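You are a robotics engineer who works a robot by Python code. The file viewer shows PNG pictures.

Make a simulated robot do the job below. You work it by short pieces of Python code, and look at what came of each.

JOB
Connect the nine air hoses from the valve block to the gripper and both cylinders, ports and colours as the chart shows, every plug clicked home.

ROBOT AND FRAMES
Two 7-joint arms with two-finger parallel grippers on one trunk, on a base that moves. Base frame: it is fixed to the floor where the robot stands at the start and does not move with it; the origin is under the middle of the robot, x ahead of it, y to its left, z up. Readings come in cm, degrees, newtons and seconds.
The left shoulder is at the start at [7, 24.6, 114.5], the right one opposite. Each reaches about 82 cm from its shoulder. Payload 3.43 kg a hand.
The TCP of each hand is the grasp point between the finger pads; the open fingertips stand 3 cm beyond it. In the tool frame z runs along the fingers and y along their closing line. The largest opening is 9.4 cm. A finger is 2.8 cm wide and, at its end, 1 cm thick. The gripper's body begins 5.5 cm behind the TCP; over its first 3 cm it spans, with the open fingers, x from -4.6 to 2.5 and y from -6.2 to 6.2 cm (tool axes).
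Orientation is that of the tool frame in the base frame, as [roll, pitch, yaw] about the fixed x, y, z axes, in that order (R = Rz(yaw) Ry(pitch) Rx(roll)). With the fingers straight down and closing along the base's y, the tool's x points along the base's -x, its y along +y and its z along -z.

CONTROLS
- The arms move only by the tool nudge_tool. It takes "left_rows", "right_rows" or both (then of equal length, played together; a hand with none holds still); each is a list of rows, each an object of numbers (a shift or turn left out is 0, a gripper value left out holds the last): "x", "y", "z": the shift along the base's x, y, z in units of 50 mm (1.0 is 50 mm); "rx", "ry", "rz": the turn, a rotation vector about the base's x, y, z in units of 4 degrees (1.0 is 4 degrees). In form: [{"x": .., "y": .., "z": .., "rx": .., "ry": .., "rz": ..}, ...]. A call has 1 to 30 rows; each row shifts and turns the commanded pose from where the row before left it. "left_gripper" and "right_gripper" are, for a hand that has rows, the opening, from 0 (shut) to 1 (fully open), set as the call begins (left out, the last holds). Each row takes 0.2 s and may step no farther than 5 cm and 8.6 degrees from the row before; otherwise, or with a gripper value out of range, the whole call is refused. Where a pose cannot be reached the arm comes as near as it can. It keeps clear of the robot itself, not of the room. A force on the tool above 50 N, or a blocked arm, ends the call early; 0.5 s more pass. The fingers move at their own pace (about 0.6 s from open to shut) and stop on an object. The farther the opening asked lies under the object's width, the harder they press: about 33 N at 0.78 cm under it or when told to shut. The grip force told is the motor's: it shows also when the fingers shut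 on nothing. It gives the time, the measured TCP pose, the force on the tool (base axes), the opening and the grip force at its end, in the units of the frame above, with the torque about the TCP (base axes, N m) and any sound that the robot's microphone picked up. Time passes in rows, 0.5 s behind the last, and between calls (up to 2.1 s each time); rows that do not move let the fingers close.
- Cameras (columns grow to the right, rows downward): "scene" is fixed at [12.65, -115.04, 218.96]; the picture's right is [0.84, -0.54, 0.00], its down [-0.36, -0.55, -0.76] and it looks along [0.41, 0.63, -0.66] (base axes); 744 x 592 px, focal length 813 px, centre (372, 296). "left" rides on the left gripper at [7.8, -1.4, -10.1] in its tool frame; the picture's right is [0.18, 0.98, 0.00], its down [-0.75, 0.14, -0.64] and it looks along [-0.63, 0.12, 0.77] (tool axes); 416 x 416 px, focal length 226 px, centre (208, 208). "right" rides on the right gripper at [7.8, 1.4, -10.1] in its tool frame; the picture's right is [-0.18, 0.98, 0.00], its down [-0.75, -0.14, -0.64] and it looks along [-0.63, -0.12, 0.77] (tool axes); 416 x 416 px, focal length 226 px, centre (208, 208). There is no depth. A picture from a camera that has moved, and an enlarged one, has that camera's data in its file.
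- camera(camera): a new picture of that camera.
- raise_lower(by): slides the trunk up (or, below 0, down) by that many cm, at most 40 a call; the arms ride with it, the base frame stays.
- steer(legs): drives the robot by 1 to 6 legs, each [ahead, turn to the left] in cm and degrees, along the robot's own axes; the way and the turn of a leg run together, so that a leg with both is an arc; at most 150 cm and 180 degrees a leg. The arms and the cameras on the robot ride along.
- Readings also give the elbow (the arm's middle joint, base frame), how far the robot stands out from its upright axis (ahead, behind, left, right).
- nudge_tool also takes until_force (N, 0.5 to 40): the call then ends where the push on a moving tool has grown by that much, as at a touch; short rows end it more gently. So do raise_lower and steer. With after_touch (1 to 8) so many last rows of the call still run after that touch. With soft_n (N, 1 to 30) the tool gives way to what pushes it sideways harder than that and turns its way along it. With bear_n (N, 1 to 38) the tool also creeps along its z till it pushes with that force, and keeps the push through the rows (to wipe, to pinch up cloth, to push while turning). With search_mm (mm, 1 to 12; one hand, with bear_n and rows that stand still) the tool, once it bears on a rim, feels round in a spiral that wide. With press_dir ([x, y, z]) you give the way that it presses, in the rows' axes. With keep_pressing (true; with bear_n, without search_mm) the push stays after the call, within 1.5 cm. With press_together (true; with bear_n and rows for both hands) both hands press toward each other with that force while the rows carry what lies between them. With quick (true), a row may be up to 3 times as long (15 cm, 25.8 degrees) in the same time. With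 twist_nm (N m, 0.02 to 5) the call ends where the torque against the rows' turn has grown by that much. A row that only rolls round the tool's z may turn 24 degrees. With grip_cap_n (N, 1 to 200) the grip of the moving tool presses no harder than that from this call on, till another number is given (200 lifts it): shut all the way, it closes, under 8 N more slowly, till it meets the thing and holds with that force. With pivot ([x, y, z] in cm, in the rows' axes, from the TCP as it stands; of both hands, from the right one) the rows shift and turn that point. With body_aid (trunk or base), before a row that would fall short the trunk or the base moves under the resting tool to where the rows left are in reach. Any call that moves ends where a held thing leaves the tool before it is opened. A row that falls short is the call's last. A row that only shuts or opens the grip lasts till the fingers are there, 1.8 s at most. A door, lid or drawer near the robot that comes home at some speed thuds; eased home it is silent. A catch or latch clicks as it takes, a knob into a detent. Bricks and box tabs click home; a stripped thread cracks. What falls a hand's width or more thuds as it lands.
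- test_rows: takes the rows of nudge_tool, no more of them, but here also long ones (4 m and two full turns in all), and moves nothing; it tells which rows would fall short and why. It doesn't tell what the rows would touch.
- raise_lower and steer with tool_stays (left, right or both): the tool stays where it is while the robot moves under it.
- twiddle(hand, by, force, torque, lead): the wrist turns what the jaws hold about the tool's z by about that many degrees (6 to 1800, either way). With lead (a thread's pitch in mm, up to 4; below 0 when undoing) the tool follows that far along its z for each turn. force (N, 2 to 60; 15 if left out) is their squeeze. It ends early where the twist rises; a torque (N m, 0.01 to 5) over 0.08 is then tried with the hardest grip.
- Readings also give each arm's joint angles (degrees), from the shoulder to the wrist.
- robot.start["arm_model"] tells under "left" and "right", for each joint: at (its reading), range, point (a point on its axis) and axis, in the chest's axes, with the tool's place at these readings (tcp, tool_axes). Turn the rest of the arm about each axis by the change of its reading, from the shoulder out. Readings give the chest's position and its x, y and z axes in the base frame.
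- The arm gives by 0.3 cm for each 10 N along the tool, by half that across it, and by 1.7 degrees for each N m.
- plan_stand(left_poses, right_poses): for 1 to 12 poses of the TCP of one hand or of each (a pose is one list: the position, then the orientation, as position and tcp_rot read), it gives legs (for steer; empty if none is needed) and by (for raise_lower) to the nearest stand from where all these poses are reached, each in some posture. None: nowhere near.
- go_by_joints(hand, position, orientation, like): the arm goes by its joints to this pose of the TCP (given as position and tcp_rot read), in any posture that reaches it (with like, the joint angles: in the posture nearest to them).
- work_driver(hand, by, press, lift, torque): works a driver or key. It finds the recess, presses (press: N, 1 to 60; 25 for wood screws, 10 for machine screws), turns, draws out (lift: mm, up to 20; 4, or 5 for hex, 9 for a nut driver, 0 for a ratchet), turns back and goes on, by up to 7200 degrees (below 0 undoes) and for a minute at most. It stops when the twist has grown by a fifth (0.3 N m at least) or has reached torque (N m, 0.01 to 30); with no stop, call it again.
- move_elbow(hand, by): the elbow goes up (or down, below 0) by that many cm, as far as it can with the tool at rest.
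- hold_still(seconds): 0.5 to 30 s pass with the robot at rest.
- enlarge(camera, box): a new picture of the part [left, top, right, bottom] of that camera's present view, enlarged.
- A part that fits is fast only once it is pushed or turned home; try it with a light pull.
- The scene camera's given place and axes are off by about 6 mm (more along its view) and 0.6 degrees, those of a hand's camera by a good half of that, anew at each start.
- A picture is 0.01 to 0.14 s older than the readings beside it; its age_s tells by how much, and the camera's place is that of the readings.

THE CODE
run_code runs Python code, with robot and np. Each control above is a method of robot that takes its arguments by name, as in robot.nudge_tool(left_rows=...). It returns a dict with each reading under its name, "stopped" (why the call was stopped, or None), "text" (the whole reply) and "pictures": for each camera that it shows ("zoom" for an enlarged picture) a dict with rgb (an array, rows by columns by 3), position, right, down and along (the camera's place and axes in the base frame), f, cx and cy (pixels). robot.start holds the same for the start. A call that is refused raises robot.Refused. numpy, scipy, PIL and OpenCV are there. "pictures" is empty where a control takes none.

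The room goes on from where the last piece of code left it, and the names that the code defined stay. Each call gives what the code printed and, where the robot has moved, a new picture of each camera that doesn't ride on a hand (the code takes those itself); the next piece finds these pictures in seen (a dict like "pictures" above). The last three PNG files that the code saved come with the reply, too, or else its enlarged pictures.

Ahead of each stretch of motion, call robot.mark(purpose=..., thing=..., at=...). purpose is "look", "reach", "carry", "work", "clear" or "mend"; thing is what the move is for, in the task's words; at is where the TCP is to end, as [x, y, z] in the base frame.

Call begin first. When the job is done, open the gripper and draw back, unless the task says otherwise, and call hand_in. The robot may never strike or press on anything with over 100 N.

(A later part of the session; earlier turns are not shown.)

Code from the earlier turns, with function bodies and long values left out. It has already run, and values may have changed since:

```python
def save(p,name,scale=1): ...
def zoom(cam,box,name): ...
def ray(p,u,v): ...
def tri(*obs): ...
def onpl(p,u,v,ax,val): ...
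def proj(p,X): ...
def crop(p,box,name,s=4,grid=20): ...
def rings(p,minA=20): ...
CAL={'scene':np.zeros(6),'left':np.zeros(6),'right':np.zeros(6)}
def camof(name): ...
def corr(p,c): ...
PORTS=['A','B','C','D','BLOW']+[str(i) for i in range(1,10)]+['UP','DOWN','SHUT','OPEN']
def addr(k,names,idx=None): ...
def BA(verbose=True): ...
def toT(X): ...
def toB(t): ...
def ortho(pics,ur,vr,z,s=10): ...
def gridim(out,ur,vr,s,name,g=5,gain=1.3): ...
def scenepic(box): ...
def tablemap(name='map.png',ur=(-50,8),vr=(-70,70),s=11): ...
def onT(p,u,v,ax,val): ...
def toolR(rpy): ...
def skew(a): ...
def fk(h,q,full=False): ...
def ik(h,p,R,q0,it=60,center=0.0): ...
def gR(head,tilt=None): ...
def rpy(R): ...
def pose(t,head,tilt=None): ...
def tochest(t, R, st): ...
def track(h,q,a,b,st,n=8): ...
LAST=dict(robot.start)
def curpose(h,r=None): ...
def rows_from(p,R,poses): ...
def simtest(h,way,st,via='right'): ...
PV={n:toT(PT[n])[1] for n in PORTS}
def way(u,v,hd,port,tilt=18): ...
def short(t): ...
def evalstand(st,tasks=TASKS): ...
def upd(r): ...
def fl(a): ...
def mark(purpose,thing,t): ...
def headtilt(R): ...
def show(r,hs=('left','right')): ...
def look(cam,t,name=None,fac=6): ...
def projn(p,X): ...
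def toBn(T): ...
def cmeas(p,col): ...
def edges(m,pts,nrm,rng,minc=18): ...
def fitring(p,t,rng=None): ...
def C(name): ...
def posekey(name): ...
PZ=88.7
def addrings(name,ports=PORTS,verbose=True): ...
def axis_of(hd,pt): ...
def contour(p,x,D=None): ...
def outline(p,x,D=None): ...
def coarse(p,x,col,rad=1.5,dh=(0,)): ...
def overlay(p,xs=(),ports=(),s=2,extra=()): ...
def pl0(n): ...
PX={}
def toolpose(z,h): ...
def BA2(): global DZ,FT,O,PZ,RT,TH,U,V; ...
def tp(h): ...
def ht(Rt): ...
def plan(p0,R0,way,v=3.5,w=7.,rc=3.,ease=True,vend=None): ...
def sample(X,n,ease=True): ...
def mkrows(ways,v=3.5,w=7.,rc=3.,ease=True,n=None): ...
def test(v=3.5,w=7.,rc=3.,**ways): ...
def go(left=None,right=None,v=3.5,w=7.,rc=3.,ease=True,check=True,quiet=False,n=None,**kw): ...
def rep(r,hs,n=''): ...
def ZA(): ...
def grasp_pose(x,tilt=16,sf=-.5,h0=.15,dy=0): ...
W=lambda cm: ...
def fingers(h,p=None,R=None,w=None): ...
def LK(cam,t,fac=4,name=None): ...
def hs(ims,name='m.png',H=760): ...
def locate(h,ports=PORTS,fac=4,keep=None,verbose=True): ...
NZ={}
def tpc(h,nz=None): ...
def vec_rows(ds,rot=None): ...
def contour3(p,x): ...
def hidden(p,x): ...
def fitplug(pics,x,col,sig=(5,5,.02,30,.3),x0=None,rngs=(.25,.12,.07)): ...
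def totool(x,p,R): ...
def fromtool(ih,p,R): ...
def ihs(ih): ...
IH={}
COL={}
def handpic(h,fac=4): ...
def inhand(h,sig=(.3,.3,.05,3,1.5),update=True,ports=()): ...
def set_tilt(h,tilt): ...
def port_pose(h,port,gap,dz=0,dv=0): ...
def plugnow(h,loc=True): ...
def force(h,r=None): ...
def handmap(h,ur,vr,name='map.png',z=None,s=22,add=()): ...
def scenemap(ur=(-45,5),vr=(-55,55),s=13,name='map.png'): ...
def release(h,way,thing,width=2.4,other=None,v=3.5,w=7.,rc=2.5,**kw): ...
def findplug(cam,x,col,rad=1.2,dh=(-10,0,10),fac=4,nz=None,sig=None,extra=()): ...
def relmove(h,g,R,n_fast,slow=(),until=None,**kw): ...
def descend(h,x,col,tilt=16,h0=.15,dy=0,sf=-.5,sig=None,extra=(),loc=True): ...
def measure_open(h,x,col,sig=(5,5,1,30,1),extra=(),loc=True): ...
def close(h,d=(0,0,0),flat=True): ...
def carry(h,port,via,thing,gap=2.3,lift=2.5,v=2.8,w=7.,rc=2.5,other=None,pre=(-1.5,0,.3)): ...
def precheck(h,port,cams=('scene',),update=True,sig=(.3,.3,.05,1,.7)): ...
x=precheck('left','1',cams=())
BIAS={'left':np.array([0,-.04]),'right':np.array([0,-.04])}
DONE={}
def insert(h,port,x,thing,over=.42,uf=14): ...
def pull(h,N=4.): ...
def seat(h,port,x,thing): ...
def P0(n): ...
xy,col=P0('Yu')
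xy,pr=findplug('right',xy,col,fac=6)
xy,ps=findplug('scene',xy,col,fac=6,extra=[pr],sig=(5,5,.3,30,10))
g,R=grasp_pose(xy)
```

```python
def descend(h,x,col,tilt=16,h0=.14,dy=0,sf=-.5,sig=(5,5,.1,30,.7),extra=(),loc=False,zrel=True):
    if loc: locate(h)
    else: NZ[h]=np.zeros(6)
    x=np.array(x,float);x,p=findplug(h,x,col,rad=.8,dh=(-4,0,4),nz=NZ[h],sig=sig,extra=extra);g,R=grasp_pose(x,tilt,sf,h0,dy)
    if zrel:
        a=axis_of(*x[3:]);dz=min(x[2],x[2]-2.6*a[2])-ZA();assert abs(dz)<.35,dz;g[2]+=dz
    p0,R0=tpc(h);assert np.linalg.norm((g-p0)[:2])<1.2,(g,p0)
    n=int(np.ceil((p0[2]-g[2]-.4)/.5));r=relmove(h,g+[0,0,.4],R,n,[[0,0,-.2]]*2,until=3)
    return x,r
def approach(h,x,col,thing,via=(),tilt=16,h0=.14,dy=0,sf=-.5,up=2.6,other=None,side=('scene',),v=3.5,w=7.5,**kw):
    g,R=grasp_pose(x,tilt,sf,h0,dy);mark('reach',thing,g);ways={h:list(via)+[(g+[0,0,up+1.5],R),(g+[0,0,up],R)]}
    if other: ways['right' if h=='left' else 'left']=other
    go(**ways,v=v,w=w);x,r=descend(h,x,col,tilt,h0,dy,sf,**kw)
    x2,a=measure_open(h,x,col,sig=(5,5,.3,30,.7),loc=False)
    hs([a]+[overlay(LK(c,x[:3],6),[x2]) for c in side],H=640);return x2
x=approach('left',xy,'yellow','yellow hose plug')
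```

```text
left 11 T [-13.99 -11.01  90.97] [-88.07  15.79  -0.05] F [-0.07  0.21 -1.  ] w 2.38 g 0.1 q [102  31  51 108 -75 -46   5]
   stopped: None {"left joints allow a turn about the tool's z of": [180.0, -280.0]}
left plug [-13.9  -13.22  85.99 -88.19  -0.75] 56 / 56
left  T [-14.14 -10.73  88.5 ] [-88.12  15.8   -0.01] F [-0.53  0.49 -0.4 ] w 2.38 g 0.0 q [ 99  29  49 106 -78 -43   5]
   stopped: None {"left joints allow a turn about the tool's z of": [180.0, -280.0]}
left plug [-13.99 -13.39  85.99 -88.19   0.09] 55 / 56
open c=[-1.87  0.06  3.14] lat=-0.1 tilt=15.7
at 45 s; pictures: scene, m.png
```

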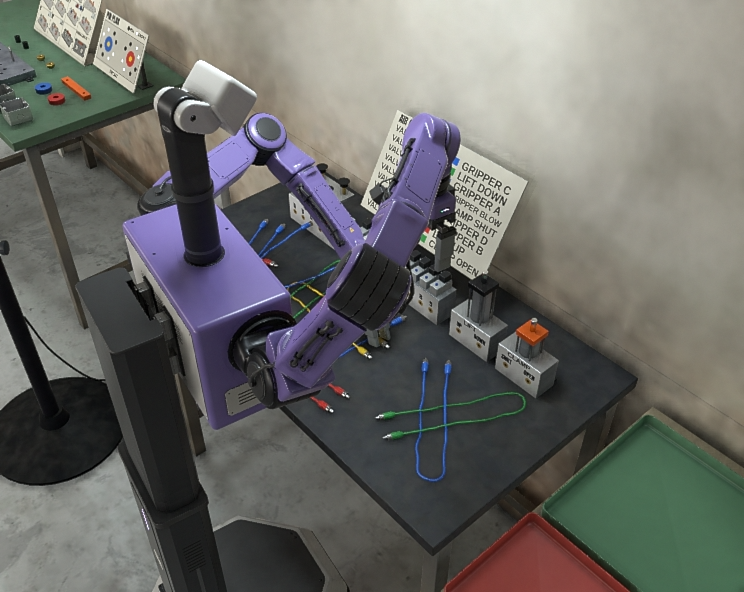

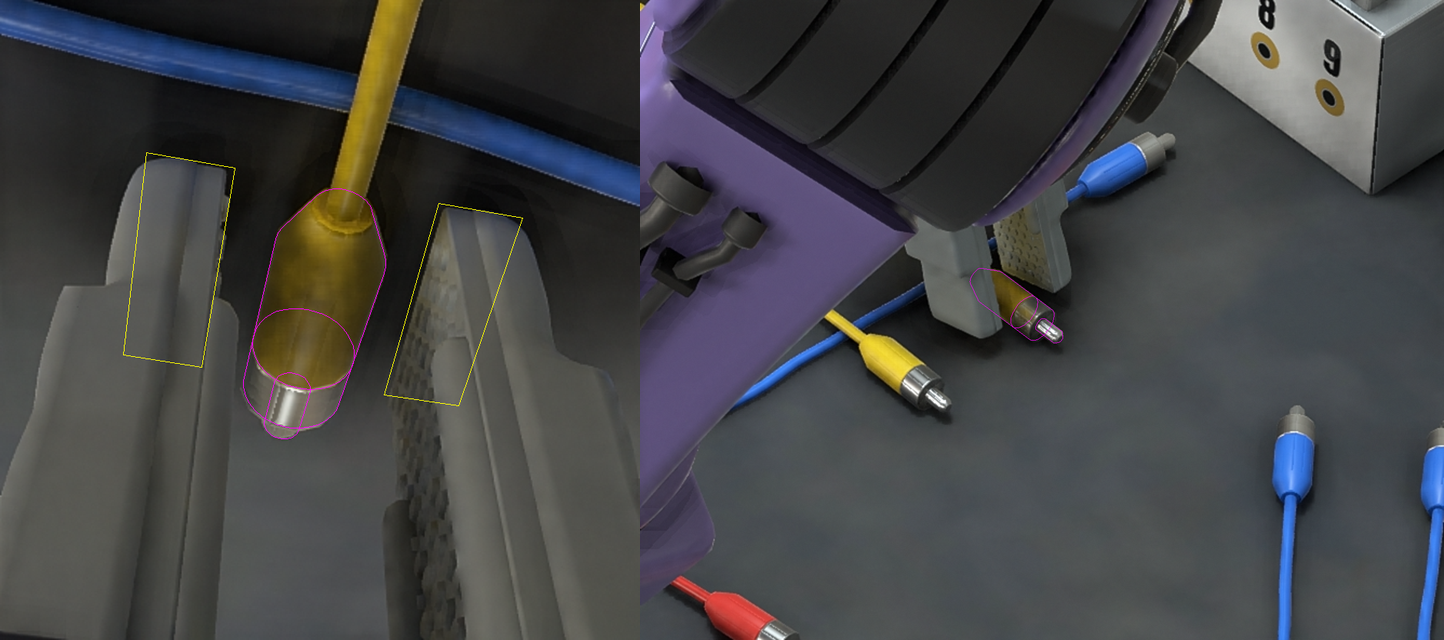

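```python
set_tilt('left',16.6)
a=close('left',[0,0,-.08],flat=False)
carry('left','BLOW',[(-13,-3,95,-50),(-12.5,10,96,-10),(-11.5,22,94.5,0)],'yellow hose plug to gripper port BLOW',lift=3.5)
x=precheck('left','BLOW');scenemap()
```

```text
closed w 1.18 g 32.8 F [ 0.65 -0.4  -0.2 ] None expect c=[-1.89  0.    3.08] lat=0.0 tilt=16.6
in hand c=[-1.82  0.    3.07] lat=1.0 tilt=16.7 moved [ 0.    0.06 -0.01  0.97 -0.1 ] {'n': 7, 'of': 8, 'sd': array([0.04, 0.08, 0.04, 0.89, 1.27])}
left 22 T [-4.87 23.5  90.92] [ 0.14 16.47  0.46] F [0.48 1.14 0.7 ] w 1.13 g 32.8 q [129  68  18 106 -89 -48  61]
   stopped: None {"left joints allow a turn about the tool's z of": [230.0, -110.0]}
in hand c=[-1.74 -0.02  3.07] lat=-0.2 tilt=16.7 moved [-0.15 -0.02 -0.03 -0.2  -0.13] {'n': 10, 'of': 10, 'sd': array([0.05, 0.03, 0.04, 0.64, 0.65])}
locate left ['A', 'B', '2'] [ 0.08  0.09  0.03 -0.07  0.06 -0.01] cost 0.6
plug [-2.26 23.62 88.54  0.2  -0.07] port BLOW [23.61 88.62]
at 50 s; pictures: scene, m.png, map.png
```

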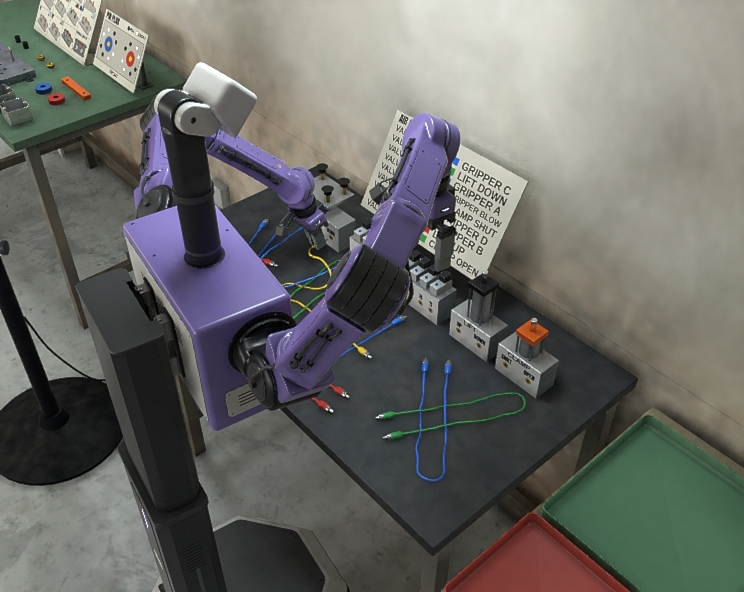

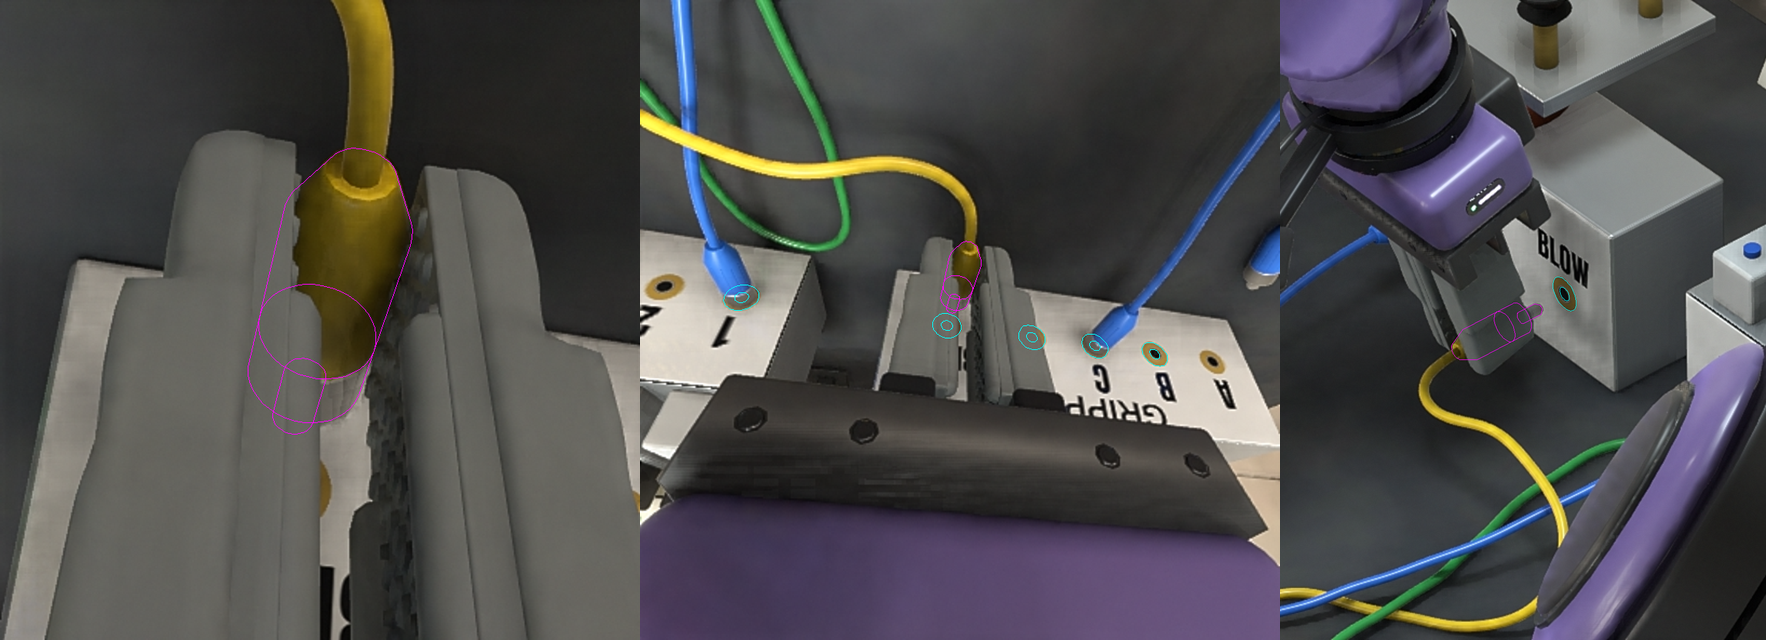

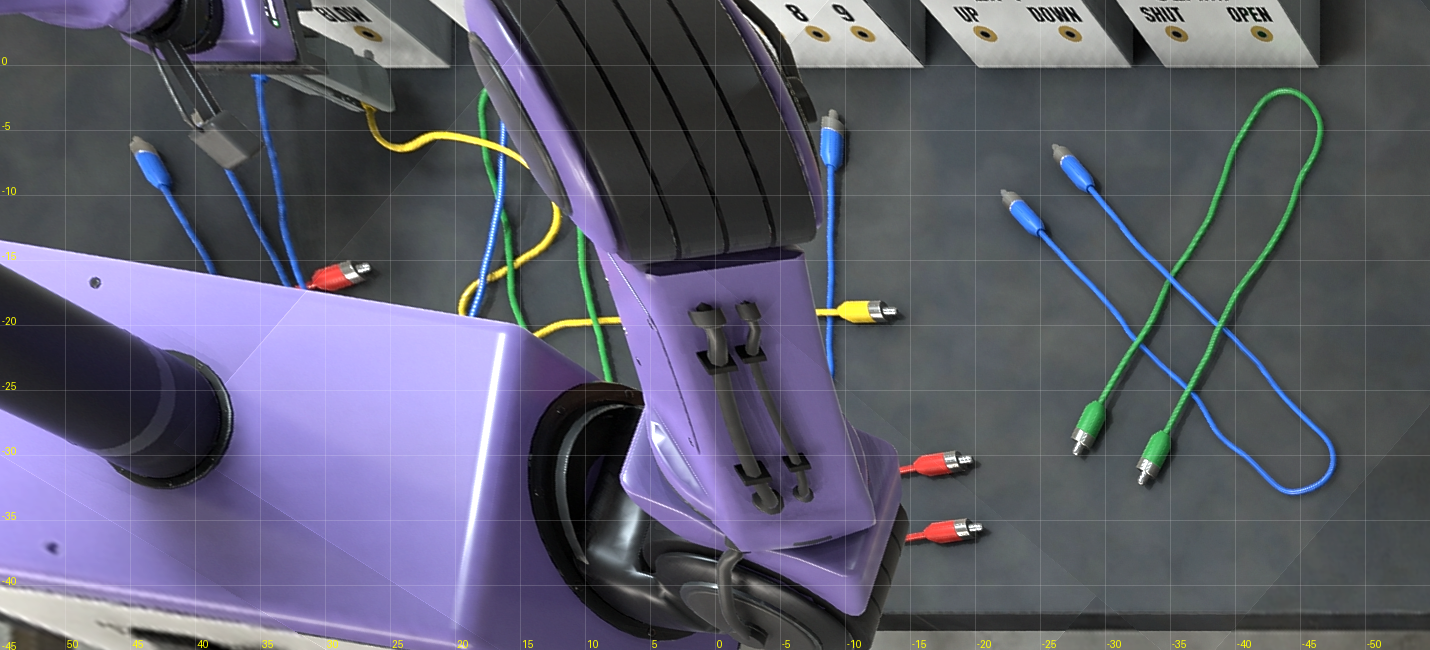

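```python
ok=seat('left','BLOW',x,'yellow hose plug into gripper port BLOW')
hs([inhand('left',update=False)],H=600);print(LAST['left_gripper_width'])
```

```text
insert BLOW heard snap F [-12.78  -1.45   2.9 ] plug [-0.18 23.57 88.65 -0.02 -0.68] err [-0.03  0.03] None
pull: F [ 3.21 -0.6   1.93] plug [-0.18 23.57 88.64  0.1   0.23] heard None None
HOLDS {'C': 'blue', '1': 'blue', 'BLOW': 'yellow'}
in hand c=[-1.75 -0.01  3.08] lat=-0.0 tilt=16.8 moved [ 0.01  0.01 -0.   -0.02 -0.19] {'n': 10, 'of': 10, 'sd': array([0.08, 0.04, 0.04, 0.94, 1.26])}
1.12
at 55 s; pictures: scene, m.png
```

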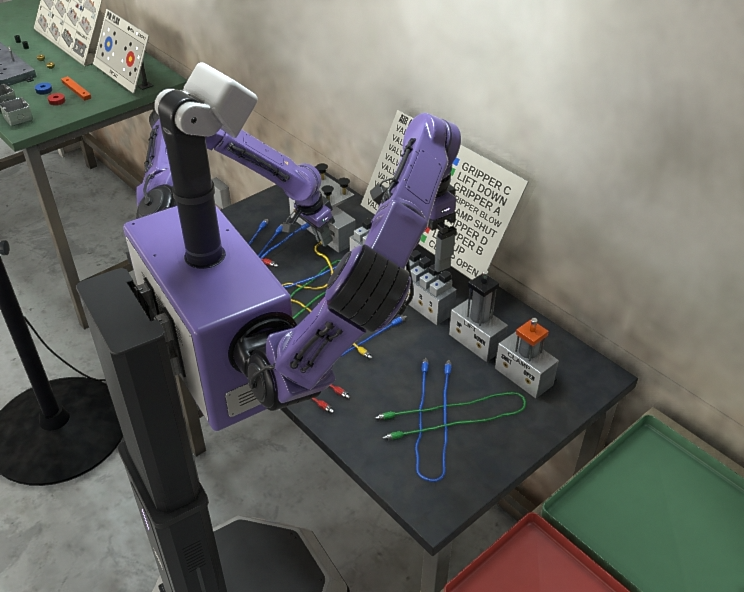

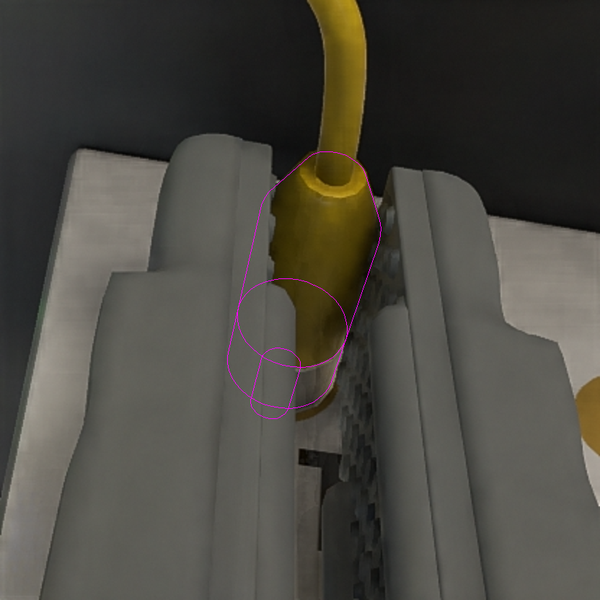

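```python
def seated(port,cam='scene',fac=6):
    x=np.array([0,PV[port],PZ,0,0.]);p=LK(cam,[-1.3,PV[port],PZ],fac)
    if cam!='scene': p=corr(p,NZ[cam]);p['occ']=(*tpc(cam),LAST[cam+'_gripper_width'])
    y,i=fitplug([p],x,DONE[port],sig=(.5,.03,.03,1,1));print('seated',port,cam,y-x,i['n'],i['of']);im=overlay(p,[x],s=2)
    c=(proj(p,toB([-1.3,PV[port],PZ]))*2).astype(int);k=int(2*3.5*p['f']/np.linalg.norm(toB(x[:3])-p['position']));return im[max(0,c[1]-k):c[1]+k,max(0,c[0]-k):c[0]+k]
xy,col=P0('Yl');xy,ps=findplug('scene',xy,col,fac=6)
release('left',[(np.array([-15,13,99.]),gR(-25,16))],'yellow hose plug in gripper port BLOW')
hs([seated('BLOW'),seated('C')],'s.png',400);handmap('left',(-28,3),(-15,40),s=22)
x=approach('left',xy,'yellow','yellow hose plug',h0=.08)
```

```text
scene plug [-19.14 -13.28  85.93 -88.22  -0.88] 54 / 56
left 9 T [-15.06  13.04  98.98] [-24.94  15.92   0.01] F [-0.72 -0.7  -0.3 ] w 2.45 g 0.1 q [154  89  12 136 -87 -78  56]
   stopped: None {"left joints allow a turn about the tool's z of": [220.0, -110.0]}
seated BLOW scene [-0.11  0.   -0.    0.85  0.19] 55 56
seated C scene [-0.3  -0.01 -0.01 -0.76 -0.09] 16 24
left 11 T [-19.23 -10.7   90.83] [-88.08  16.    -0.03] F [-0.33 -0.15 -0.2 ] w 2.45 g 0.0 q [107  29  45 118 -85 -41  18]
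   stopped: None {"left joints allow a turn about the tool's z of": [190.0, -290.0]}
left plug [-19.12 -13.15  86.04 -89.03  -0.04] 56 / 56
left  T [-19.22 -10.68  88.4 ] [-89.06  15.92  -0.07] F [0.62 0.11 0.1 ] w 2.45 g 0.1 q [103  28  44 116 -88 -39  17]
   stopped: None {"left joints allow a turn about the tool's z of": [190.0, -300.0]}
left plug [-19.18 -13.41  85.83 -88.93   1.28] 55 / 56
open c=[-1.92 -0.    3.23] lat=0.1 tilt=14.6
at 61 s; pictures: scene, s.png, map.png, m.png
```

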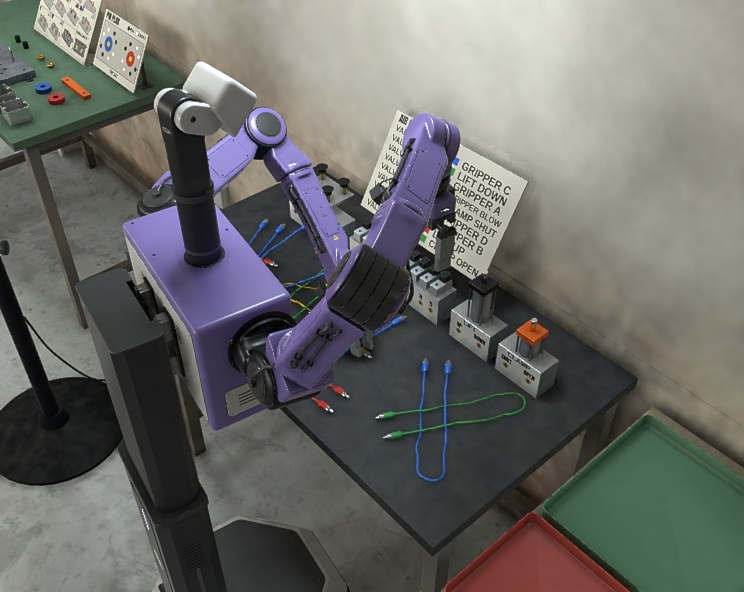

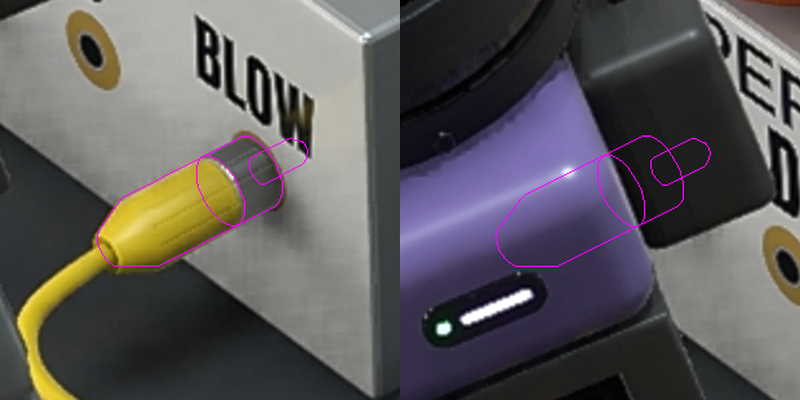

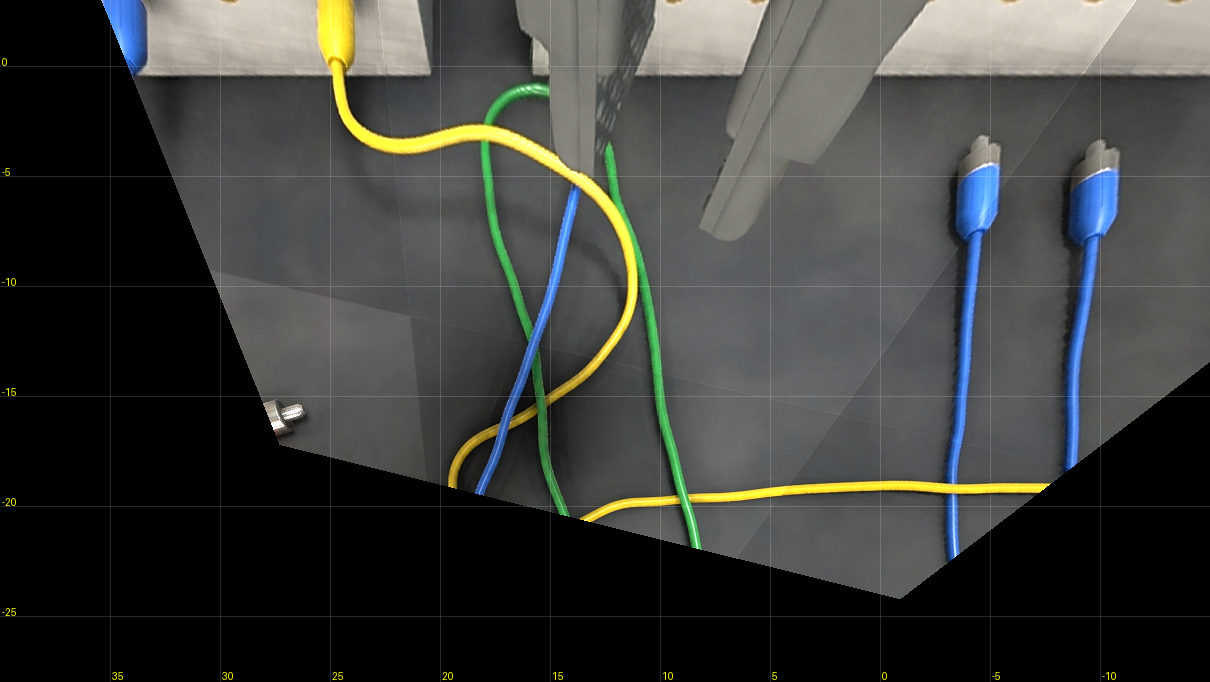

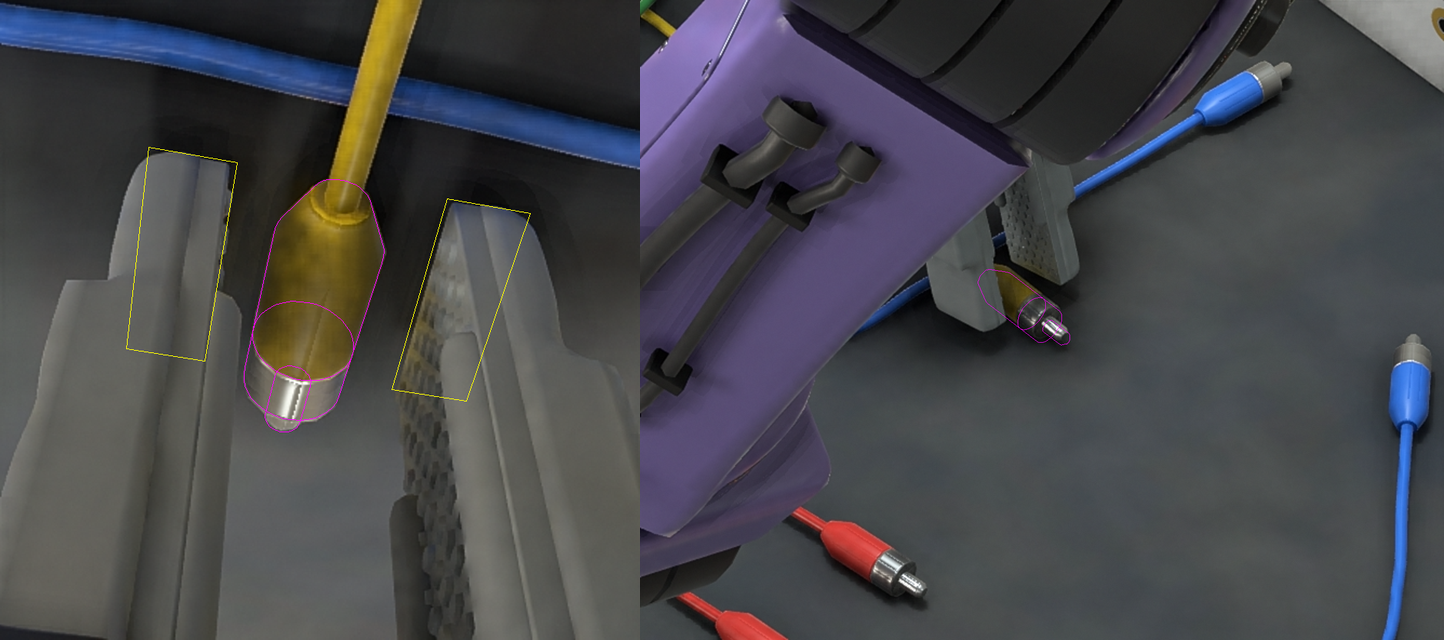

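```python
def measure_open(h,x,col,sig=(5,5,.035,30,.4),extra=(),loc=False,pitch=0.):
    p0,R0=tp(h);zr=toT(LAST[h+'_position'])[2];NZ[h]=np.zeros(6)
    x=np.array(x,float);x[2]=ZA()+(p0[2]-zr)/2;x[4]=pitch
    x,p=findplug(h,x,col,rad=.5,dh=(0,),nz=NZ[h],sig=sig,fac=3.5,extra=extra);IH[h]=totool(x,p0,R0);COL[h]=col;print('open',ihs(IH[h]),'z cam/read',round(p0[2],2),round(zr,2))
    return x,overlay(p,[x],extra=fingers(h,p0,R0))
x,a=measure_open('left',x,'yellow');set_tilt('left',16.3)
a=close('left',[0,0,-.14],flat=False)
carry('left','4',[(-16,-4,93.5,-50),(-11,2.5,93,-8)],'yellow hose plug to valve 4',lift=3)
x=precheck('left','4',cams=(),update=False)
```

```text
left plug [-19.18 -13.35  85.86 -88.84   0.43] 56 / 56
open c=[-1.87 -0.01  3.17] lat=0.2 tilt=15.5 z cam/read 88.4 88.41
closed w 1.2 g 32.6 F [0.36 0.35 2.1 ] None expect c=[-1.9   0.    3.06] lat=0.0 tilt=16.3
in hand c=[-1.78 -0.03  3.03] lat=0.3 tilt=16.4 moved [-0.03  0.12 -0.    0.33 -0.14] {'n': 11, 'of': 12, 'sd': array([0.04, 0.07, 0.04, 0.85, 1.24])}
left 17 T [-4.88  3.62 90.95] [ 0.05 16.14 -0.07] F [0.31 0.05 0.2 ] w 1.2 g 33.0 q [111  39  38 107 -91 -52  95]
   stopped: None {"left joints allow a turn about the tool's z of": [260.0, -70.0]}
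in hand c=[-1.8  -0.04  3.07] lat=-0.4 tilt=16.5 moved [-0.09 -0.04 -0.03 -0.35 -0.23] {'n': 9, 'of': 9, 'sd': array([0.05, 0.05, 0.04, 0.88, 0.67])}
locate left ['2', '5', '6', '7', '8'] [ 0.03  0.02  0.01  0.   -0.07 -0.04] cost 0.2
plug [-2.19  3.63 88.54  0.01 -0.15] port 4 [ 3.4  88.62]
at 66 s; pictures: scene, m.png
```

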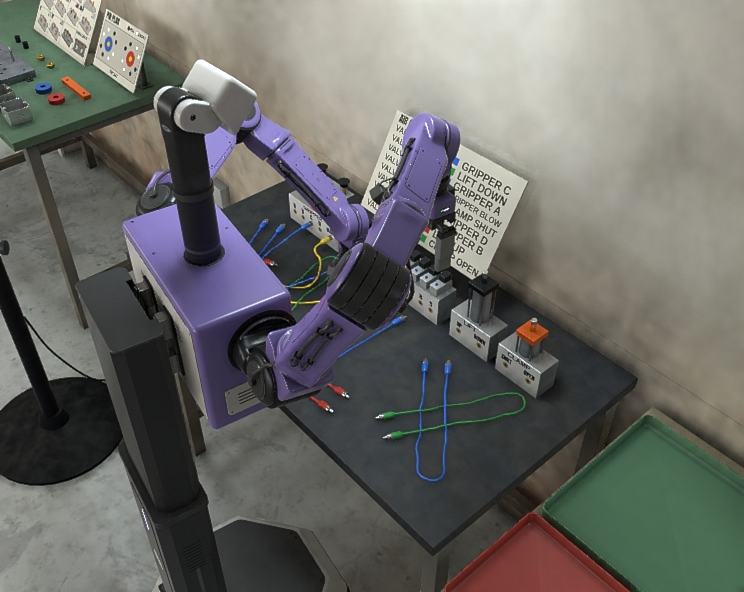

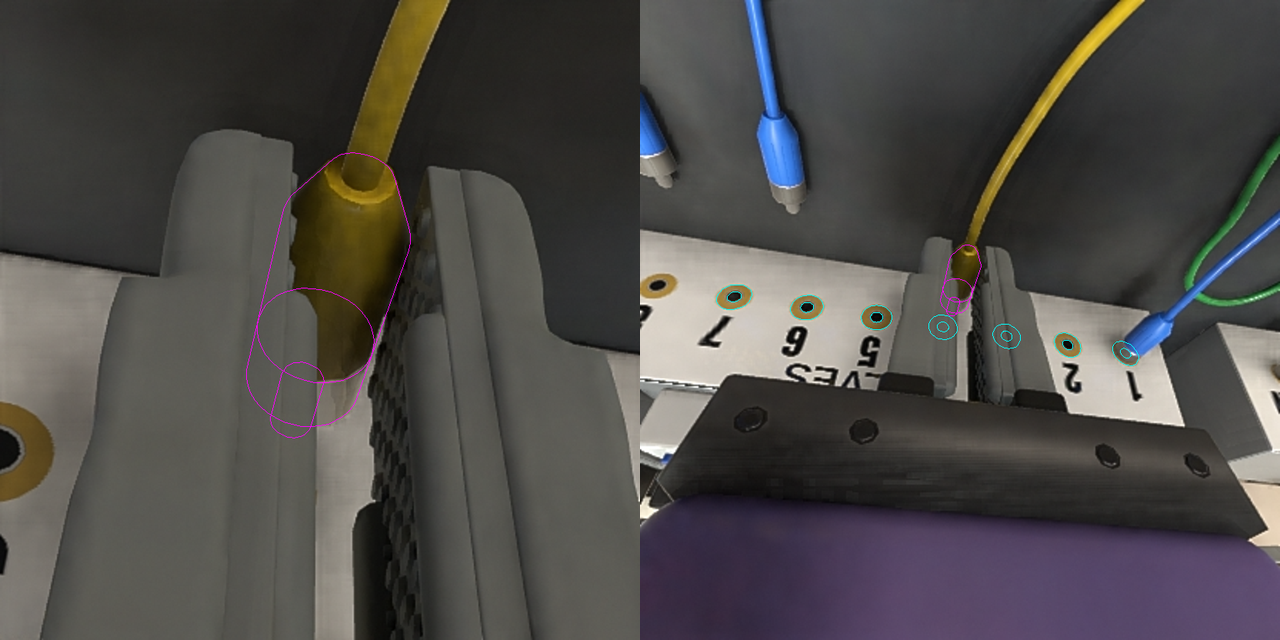

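```python
x[2]+=.03;x[1]-=.02
ok=seat('left','4',x,'yellow hose plug into valve 4')
hs([inhand('left',update=False)],H=500);print(LAST['left_gripper_width'])
```

```text
insert 4 heard snap F [-11.33   1.36   1.1 ] plug [-0.13  3.4  88.57  0.05 -0.69] err [ 0.   -0.05] None
pull: F [3.23 0.96 0.11] plug [-0.12  3.41 88.56 -0.02  0.17] heard None None
HOLDS {'C': 'blue', '1': 'blue', 'BLOW': 'yellow', '4': 'yellow'}
in hand c=[-1.79  0.01  3.  ] lat=0.8 tilt=15.3 moved [-0.12  0.01  0.02  0.77  0.98] {'n': 10, 'of': 10, 'sd': array([0.07, 0.07, 0.04, 1.4 , 1.24])}
1.2
at 70 s; pictures: scene, m.png
```

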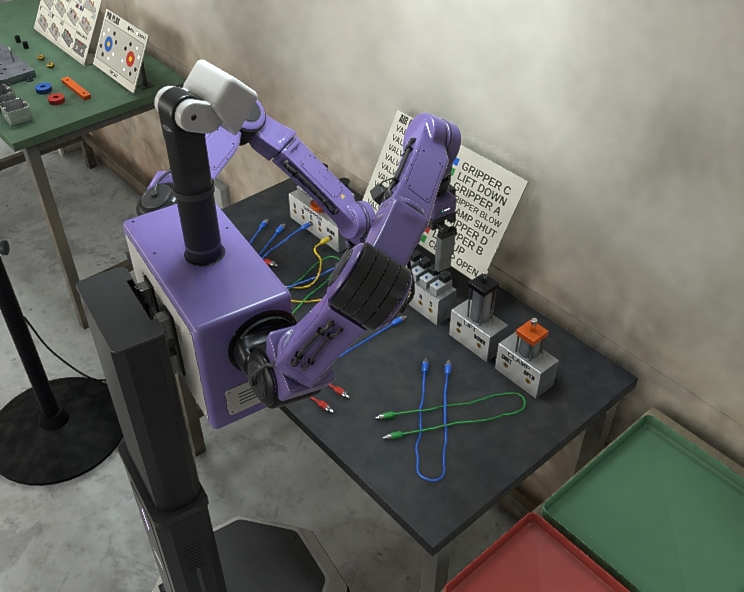

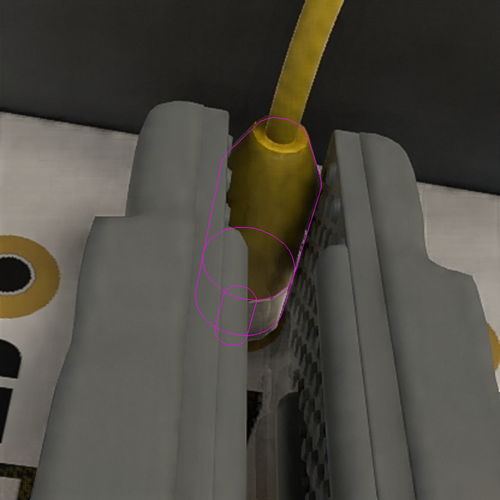

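```python
xg,col=P0('G1r');g,R=grasp_pose(xg);print(xg,g)
c1=[(np.array([-12,4,97.5]),gR(-45)),(np.array([-19,6,97.]),gR(-115))]
print(test(left=c1+[(g+[0,0,4],R),(g,R),(g+[0,0,3],R),(np.array([-24,3,93.5]),gR(-110)),(np.array([-15,4,94.5]),gR(-35)),(np.array([-8,9.5,93]),gR(0)),(np.array([-3,10.2,91]),gR(0))],v=5,w=14))
release('left',c1,'yellow hose plug in valve 4',w=8)
handmap('left',(-45,3),(-25,25),s=20)
```

```text
[ -30.92    6.18   85.92 -165.76    0.  ] [-28.46   6.8   88.32]
(28, 'every row is in reach')
left 19 T [-19.13   6.04  96.96] [-114.91   17.78    0.34] F [ 0.45 -0.37 -0.5 ] w 2.44 g 0.0 q [121  71  38 128 -61 -66 -42]
   stopped: None {"left joints allow a turn about the tool's z of": [130.0, -320.0]}
at 74 s; pictures: scene, map.png
```

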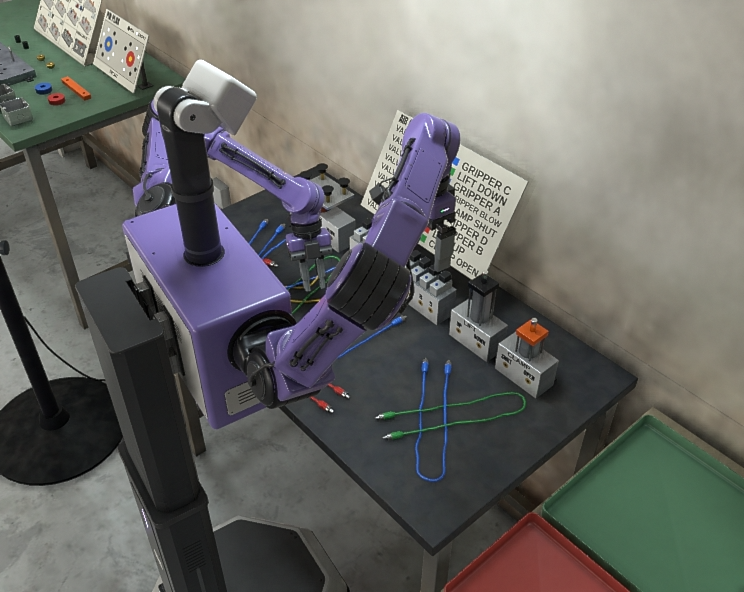

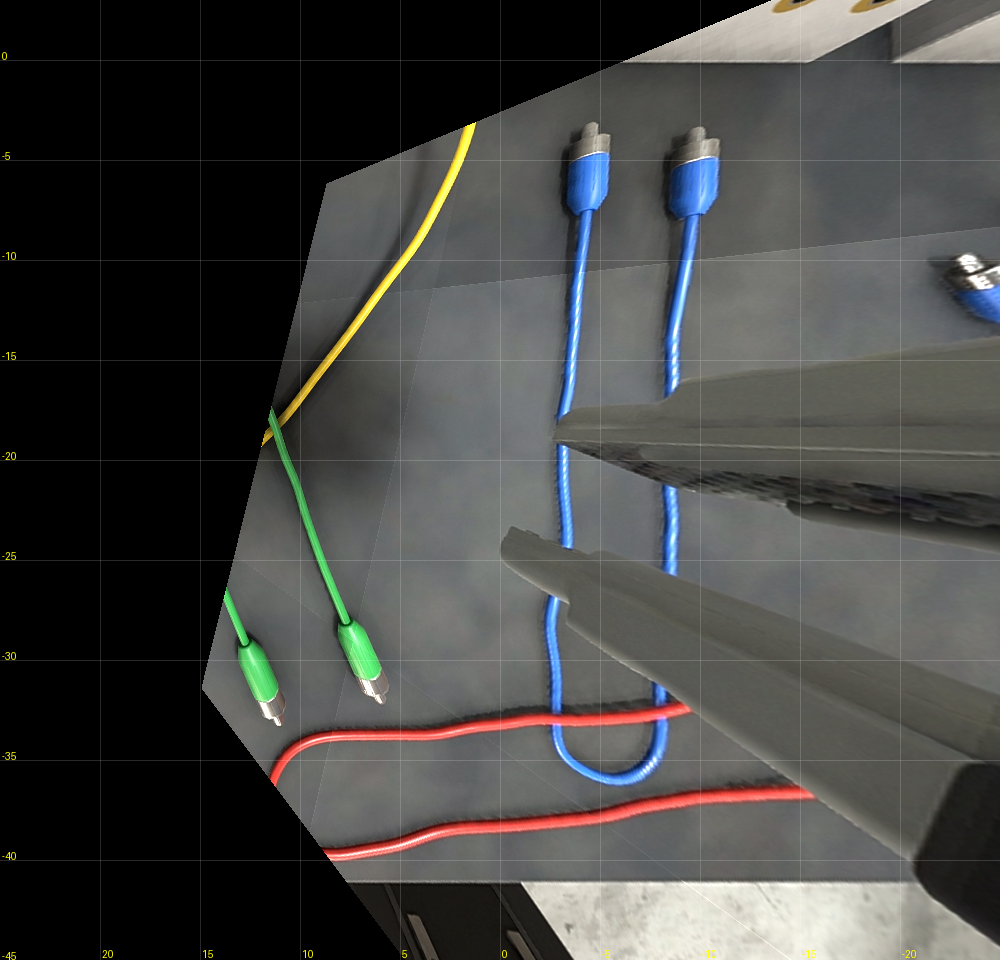

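```python
xg,p=findplug('left',[-31,6.5,ZA(),-158,0],'green',dh=(-8,0,8));xg2,p2=findplug('left',[-32,11.5,ZA(),-158,0],'green',dh=(-8,0,8))
x=approach('left',xg,'green','green hose plug',h0=.1,side=(),up=2.4)
```

```text
left plug [ -30.92    6.49   85.94 -155.91    0.63] 56 / 56
left plug [ -31.95   11.47   85.97 -156.26    0.46] 56 / 56
left 8 T [-28.64   7.54  90.67] [-156.12   15.81   -0.16] F [ 0.53 -0.49  0.4 ] w 2.44 g 0.1 q [112  69  33 136 -75 -68 -68]
   stopped: None {"left joints allow a turn about the tool's z of": [100.0, -360.0]}
left plug [ -30.85    6.43   86.05 -156.19    0.99] 56 / 56
left  T [-28.5    7.6   88.22] [-156.05   15.91   -0.3 ] F [-0.02  0.51 -0.2 ] w 2.44 g 0.0 q [108  65  33 133 -78 -63 -69]
   stopped: None {"left joints allow a turn about the tool's z of": [100.0, -360.0]}
left plug [ -30.89    6.61   85.77 -156.54    0.73] 47 / 47
open c=[-1.82 -0.05  3.07] lat=-0.5 tilt=15.2 z cam/read 88.22 88.58
at 78 s; pictures: scene, m.png
```

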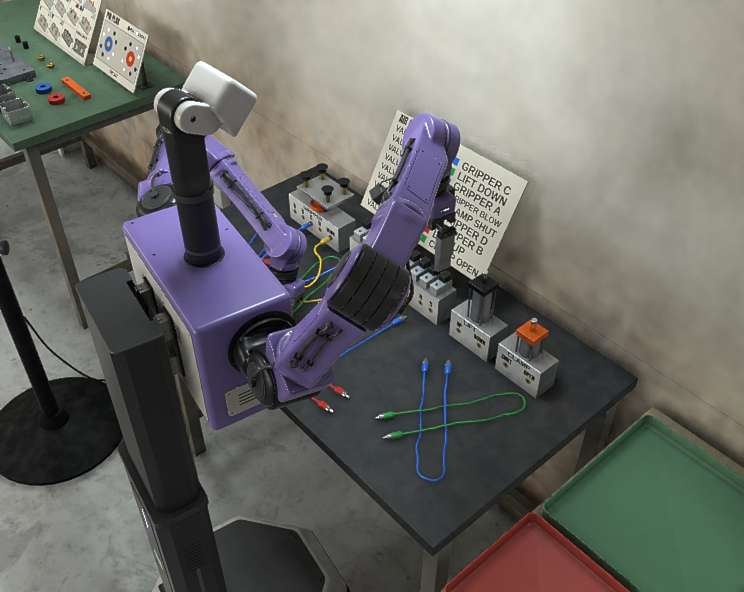

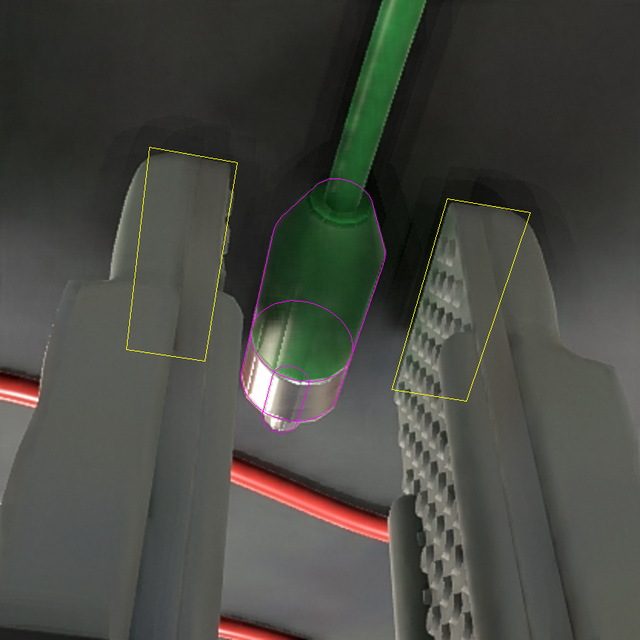

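```python
set_tilt('left',16.1)
a=close('left',[0,0,-.05],flat=False)
carry('left','2',[(-23,4,93.3,-105),(-14,5,94.5,-35)],'green hose plug to valve 2',lift=2.5,pre=(-1.2,-.5,2.2),w=7.8)
x=precheck('left','2',cams=(),update=False)
```

```text
closed w 1.21 g 33.1 F [ 0.25 -0.34  0.5 ] None expect c=[-1.82  0.    3.05] lat=0.0 tilt=16.1
in hand c=[-1.91 -0.    3.06] lat=-0.3 tilt=15.9 moved [-0.08 -0.04  0.02 -0.28  0.24] {'n': 9, 'of': 9, 'sd': array([0.07, 0.05, 0.04, 0.97, 1.28])}
left 24 T [-4.86 10.28 91.08] [ 0.06 15.76  0.02] F [-0.27 -0.46  0.2 ] w 1.15 g 32.8 q [111  54  39 110 -92 -55  85]
   stopped: None {"left joints allow a turn about the tool's z of": [250.0, -80.0]}
in hand c=[-1.88  0.01  3.05] lat=0.2 tilt=16.0 moved [0.05 0.01 0.01 0.21 0.1 ] {'n': 7, 'of': 7, 'sd': array([0.05, 0.05, 0.04, 0.9 , 0.66])}
locate left ['D', '3', '5', '6'] [ 0.14 -0.02 -0.02  0.04  0.01 -0.04] cost 0.6
plug [-2.34 10.42 88.62  0.09 -0.37] port 2 [10.22 88.62]
at 84 s; pictures: scene, m.png
```

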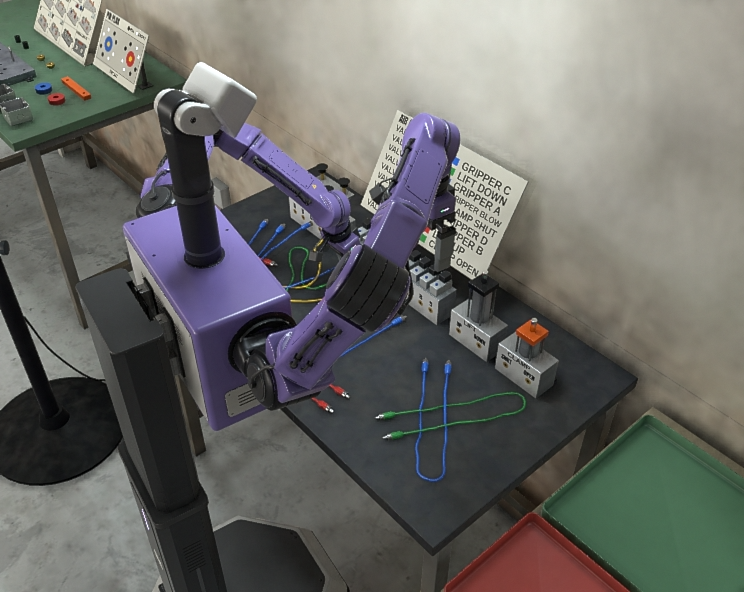

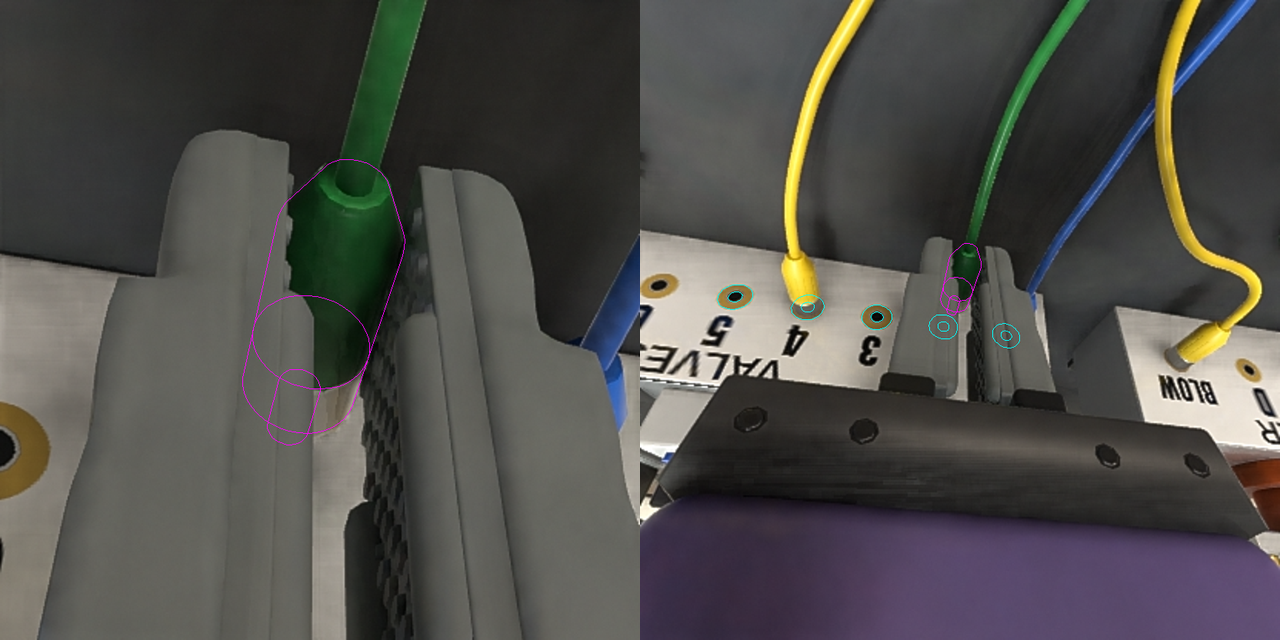

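```python
ok=seat('left','2',x,'green hose plug into valve 2')
scenemap((-25,5),(5,50),25);print(LAST['left_gripper_width'])
```

```text
insert 2 heard snap F [-13.05   1.32   2.7 ] plug [-0.25 10.2  88.56  0.1  -1.  ] err [-0.02 -0.06] None
NOT CONFIRMED
1.13
at 87 s; pictures: scene, map.png
```

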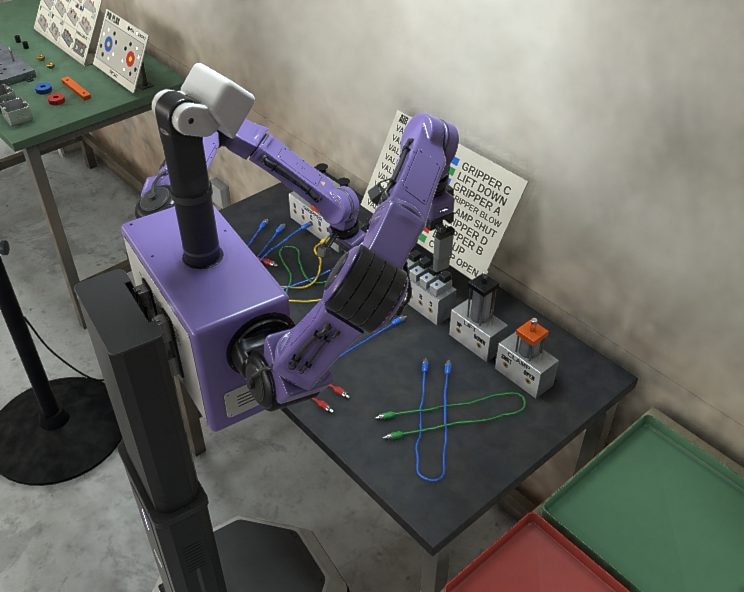

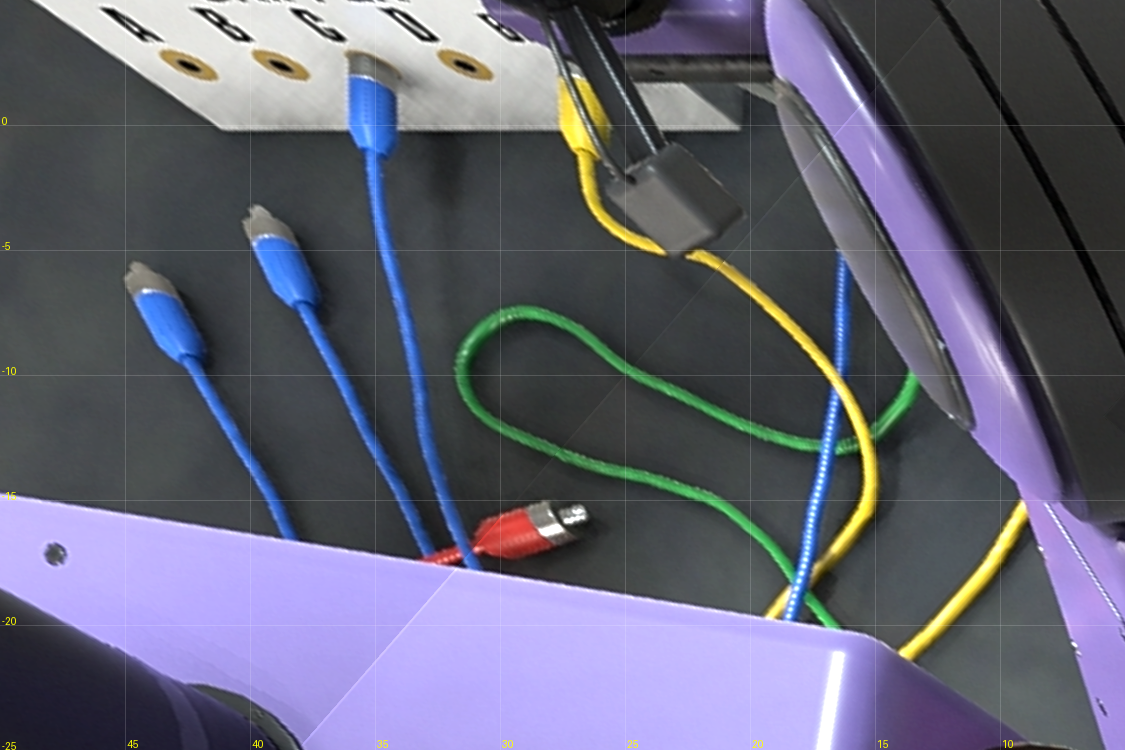

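```python
def seat(h,port,x,thing):
    r,y,F=insert(h,port,x,thing)
    if r.get('heard') and y[0]>-.35:
        F,y2=pull(h)
        if F[0]>2 and y2[0]>y[0]-.06: DONE[port]=COL[h];print('HOLDS',DONE);return True
    print('NOT CONFIRMED');return False
F,y=pull('left',4.5)
if F[0]>2 and y[0]>-.3: DONE['2']='green'
hs([inhand('left',update=False),seated('C')],H=500)
```

```text
pull: F [ 1.22  1.64 -0.04] plug [-0.29 10.21 88.58  0.14 -0.19] heard None None
in hand c=[-1.95  0.05  3.08] lat=1.1 tilt=16.1 moved [0.13 0.05 0.01 1.14 0.02] {'n': 6, 'of': 6, 'sd': array([0.08, 0.09, 0.05, 1.85, 1.3 ])}
seated C scene [-0.12  0.   -0.   -0.04 -0.14] 49 56
at 89 s; pictures: scene, m.png
```

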